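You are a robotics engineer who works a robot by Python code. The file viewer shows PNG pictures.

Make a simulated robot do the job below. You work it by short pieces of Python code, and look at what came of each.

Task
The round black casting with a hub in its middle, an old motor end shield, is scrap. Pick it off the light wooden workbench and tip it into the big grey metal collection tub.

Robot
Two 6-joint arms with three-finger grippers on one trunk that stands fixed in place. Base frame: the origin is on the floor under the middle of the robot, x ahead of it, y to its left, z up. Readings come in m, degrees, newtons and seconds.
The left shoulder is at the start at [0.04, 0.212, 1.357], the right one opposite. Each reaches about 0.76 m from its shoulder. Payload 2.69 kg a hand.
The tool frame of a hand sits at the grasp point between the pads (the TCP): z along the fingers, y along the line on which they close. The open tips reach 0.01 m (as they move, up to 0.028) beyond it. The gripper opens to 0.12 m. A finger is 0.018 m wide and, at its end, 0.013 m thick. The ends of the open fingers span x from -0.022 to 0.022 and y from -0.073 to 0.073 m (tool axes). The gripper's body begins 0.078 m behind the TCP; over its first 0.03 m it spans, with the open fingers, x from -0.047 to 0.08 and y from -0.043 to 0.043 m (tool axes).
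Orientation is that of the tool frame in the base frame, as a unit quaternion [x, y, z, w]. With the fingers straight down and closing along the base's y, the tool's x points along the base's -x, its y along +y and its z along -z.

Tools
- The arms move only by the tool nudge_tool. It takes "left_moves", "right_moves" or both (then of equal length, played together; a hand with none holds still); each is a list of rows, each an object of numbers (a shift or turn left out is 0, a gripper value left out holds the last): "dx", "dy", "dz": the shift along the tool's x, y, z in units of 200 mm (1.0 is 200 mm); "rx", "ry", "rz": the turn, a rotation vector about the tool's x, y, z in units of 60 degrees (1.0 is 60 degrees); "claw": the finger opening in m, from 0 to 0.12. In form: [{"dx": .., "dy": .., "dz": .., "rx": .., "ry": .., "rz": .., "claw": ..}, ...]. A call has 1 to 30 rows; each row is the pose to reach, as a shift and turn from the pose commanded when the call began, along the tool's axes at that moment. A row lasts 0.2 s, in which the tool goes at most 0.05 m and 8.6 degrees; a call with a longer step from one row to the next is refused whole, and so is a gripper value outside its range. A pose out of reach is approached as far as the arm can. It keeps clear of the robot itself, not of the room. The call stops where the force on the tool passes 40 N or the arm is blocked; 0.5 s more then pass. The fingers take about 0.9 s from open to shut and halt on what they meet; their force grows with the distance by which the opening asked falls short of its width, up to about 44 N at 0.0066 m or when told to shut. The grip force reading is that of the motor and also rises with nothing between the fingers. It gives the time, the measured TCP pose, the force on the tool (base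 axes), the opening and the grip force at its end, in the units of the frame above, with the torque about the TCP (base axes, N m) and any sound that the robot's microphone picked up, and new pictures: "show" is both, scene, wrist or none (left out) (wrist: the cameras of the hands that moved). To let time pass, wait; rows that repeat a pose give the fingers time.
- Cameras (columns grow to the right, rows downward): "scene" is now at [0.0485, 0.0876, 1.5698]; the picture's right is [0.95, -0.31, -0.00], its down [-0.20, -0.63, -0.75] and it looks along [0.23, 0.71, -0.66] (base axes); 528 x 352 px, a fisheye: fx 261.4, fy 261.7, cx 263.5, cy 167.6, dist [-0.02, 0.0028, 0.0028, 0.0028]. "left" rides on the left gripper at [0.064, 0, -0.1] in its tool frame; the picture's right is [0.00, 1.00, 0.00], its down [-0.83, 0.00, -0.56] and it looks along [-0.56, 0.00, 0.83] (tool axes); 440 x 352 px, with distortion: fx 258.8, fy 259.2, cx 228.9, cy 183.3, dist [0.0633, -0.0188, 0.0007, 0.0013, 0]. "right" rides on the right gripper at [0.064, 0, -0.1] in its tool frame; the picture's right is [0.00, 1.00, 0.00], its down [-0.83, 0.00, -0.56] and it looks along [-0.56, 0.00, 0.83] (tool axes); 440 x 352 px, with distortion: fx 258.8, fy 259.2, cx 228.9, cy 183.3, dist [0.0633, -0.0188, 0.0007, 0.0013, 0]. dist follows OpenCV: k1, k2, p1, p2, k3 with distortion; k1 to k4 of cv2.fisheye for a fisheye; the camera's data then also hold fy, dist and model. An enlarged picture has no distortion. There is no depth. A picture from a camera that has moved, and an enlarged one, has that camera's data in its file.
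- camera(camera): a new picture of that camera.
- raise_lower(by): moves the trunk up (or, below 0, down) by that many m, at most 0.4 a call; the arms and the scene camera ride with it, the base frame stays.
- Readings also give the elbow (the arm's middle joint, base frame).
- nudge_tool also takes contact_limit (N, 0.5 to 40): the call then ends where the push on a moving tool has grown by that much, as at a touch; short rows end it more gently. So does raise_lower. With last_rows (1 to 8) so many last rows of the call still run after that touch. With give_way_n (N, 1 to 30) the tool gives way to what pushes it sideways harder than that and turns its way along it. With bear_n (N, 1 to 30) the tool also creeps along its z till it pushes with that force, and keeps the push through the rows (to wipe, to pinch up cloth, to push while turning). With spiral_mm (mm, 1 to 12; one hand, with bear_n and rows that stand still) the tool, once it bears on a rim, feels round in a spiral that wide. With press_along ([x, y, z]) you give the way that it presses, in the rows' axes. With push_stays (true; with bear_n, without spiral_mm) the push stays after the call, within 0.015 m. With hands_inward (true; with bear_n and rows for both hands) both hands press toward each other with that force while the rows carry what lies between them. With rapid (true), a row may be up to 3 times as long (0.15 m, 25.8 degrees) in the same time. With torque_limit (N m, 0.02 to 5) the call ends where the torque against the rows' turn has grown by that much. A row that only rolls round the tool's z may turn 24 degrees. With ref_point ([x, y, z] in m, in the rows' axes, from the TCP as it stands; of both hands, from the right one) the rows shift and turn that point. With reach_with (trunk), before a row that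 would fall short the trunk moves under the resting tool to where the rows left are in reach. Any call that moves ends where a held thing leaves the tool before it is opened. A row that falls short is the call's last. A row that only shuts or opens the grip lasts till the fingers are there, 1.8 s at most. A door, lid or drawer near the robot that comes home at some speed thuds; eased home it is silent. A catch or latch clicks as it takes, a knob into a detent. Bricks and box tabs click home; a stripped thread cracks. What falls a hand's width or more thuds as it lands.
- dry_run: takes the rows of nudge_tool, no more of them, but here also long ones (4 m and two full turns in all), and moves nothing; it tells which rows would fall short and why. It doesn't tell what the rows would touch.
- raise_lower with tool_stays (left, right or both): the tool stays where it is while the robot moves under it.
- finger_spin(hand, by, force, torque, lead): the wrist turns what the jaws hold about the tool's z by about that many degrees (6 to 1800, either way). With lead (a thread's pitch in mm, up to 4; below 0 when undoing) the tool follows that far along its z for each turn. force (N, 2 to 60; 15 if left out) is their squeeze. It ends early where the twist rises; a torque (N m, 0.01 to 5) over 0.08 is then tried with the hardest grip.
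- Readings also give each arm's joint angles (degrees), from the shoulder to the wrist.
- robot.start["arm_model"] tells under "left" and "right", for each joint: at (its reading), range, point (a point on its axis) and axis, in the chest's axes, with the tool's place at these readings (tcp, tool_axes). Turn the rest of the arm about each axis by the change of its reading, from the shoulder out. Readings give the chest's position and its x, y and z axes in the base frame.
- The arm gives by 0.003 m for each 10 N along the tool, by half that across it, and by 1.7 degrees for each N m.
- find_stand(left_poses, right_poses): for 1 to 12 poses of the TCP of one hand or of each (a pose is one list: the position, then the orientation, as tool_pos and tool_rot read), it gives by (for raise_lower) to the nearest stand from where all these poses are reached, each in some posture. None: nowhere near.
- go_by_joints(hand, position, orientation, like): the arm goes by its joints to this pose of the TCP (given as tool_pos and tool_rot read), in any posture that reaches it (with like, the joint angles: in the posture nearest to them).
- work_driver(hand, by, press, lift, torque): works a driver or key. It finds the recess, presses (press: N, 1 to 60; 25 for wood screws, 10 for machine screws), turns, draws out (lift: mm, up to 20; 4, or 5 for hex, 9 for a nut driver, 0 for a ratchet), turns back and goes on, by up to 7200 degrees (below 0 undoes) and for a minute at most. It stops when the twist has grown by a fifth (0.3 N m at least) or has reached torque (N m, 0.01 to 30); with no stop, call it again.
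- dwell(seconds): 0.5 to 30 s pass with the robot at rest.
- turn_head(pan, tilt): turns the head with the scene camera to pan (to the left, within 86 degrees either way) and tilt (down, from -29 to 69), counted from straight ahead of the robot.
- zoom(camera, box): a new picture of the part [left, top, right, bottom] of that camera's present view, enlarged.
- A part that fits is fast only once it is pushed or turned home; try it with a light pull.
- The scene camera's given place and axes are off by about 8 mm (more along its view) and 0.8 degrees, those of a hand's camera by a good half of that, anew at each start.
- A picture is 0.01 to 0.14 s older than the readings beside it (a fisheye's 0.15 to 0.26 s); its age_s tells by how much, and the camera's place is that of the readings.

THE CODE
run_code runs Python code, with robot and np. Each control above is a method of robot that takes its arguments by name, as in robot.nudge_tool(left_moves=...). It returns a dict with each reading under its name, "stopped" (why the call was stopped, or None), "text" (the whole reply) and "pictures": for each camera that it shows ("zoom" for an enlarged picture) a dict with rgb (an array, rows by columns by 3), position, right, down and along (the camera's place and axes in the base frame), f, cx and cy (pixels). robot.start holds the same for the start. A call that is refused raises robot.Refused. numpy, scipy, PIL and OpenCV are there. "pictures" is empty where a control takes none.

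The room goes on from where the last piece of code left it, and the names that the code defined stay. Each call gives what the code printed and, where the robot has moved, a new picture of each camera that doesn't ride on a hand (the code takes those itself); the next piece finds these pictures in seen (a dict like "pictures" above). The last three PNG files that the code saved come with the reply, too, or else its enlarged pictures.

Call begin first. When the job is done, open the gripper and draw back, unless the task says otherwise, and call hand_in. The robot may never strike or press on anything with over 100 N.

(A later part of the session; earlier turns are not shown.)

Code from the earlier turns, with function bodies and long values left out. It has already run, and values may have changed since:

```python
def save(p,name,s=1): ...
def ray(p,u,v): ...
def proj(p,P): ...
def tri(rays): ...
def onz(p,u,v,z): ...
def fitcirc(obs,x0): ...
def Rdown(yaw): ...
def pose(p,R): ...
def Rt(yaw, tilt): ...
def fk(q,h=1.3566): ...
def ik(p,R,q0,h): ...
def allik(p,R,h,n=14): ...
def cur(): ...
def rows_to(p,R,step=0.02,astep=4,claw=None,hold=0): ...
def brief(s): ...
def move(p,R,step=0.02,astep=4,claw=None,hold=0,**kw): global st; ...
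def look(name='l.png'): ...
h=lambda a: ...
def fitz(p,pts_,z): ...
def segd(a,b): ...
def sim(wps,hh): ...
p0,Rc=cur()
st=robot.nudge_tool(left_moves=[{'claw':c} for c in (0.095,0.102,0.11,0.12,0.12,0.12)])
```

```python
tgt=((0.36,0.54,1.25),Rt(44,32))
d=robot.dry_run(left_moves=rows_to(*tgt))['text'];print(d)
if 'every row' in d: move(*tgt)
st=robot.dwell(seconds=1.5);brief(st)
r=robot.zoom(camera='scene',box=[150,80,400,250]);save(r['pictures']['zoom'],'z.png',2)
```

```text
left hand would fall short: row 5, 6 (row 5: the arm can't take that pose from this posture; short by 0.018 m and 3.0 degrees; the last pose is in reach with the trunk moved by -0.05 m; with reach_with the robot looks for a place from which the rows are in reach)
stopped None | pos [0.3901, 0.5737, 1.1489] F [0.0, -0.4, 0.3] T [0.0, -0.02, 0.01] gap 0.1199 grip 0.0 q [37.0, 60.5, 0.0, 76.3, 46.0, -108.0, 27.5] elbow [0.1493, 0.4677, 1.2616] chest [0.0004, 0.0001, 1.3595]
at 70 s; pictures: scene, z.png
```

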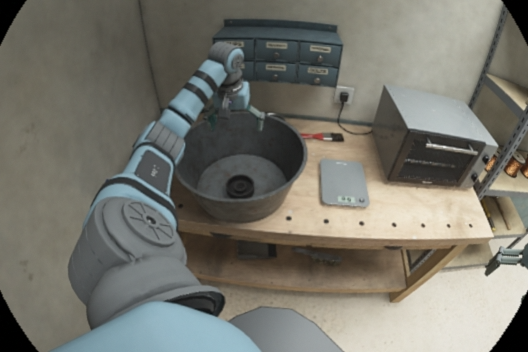

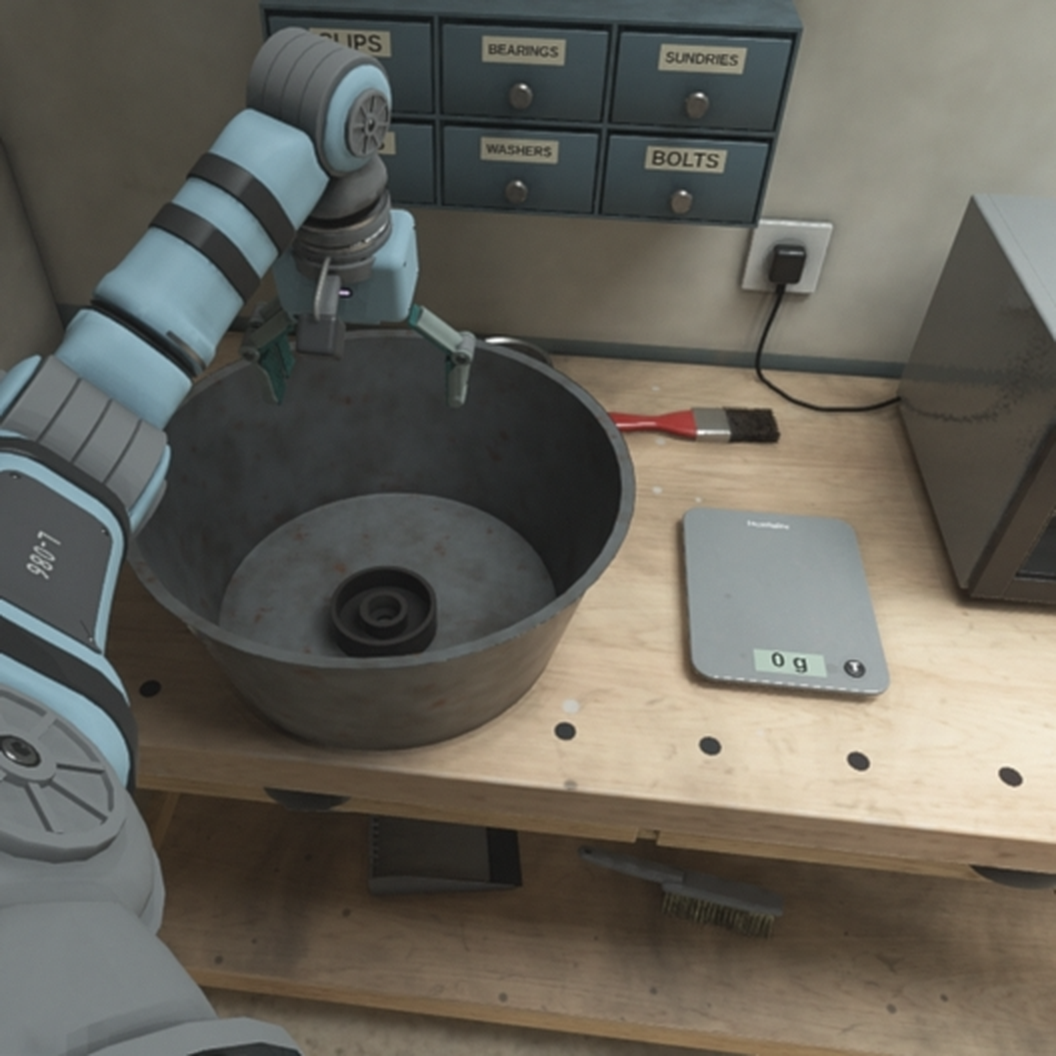

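```python
for tgt in [((0.385,0.58,1.24),Rt(44,22)),((0.39,0.58,1.21),Rt(44,20))]:
    d=robot.dry_run(left_moves=rows_to(*tgt))['text'];print(d)
    if 'every row' in d:
        move(*tgt,hold=2);break
```

```text
every row is in reach
stopped None | pos [0.3842, 0.5811, 1.2414] F [-0.9, 0.3, 0.3] T [-0.02, 0.01, 0.01] gap 0.1199 grip 0.1 q [44.4, 66.2, 0.0, 85.2, 47.5, -113.7, 30.0] elbow [0.14, 0.4825, 1.2959] chest [0.0005, 0.0002, 1.3595]
["left joints allow a turn about the tool's z of: [200.0, -140.0]"]
at 71 s; pictures: scene
```

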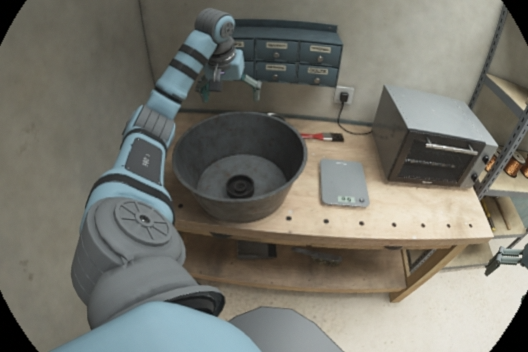

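Request:
hand_in()

```text
Handed in.
```

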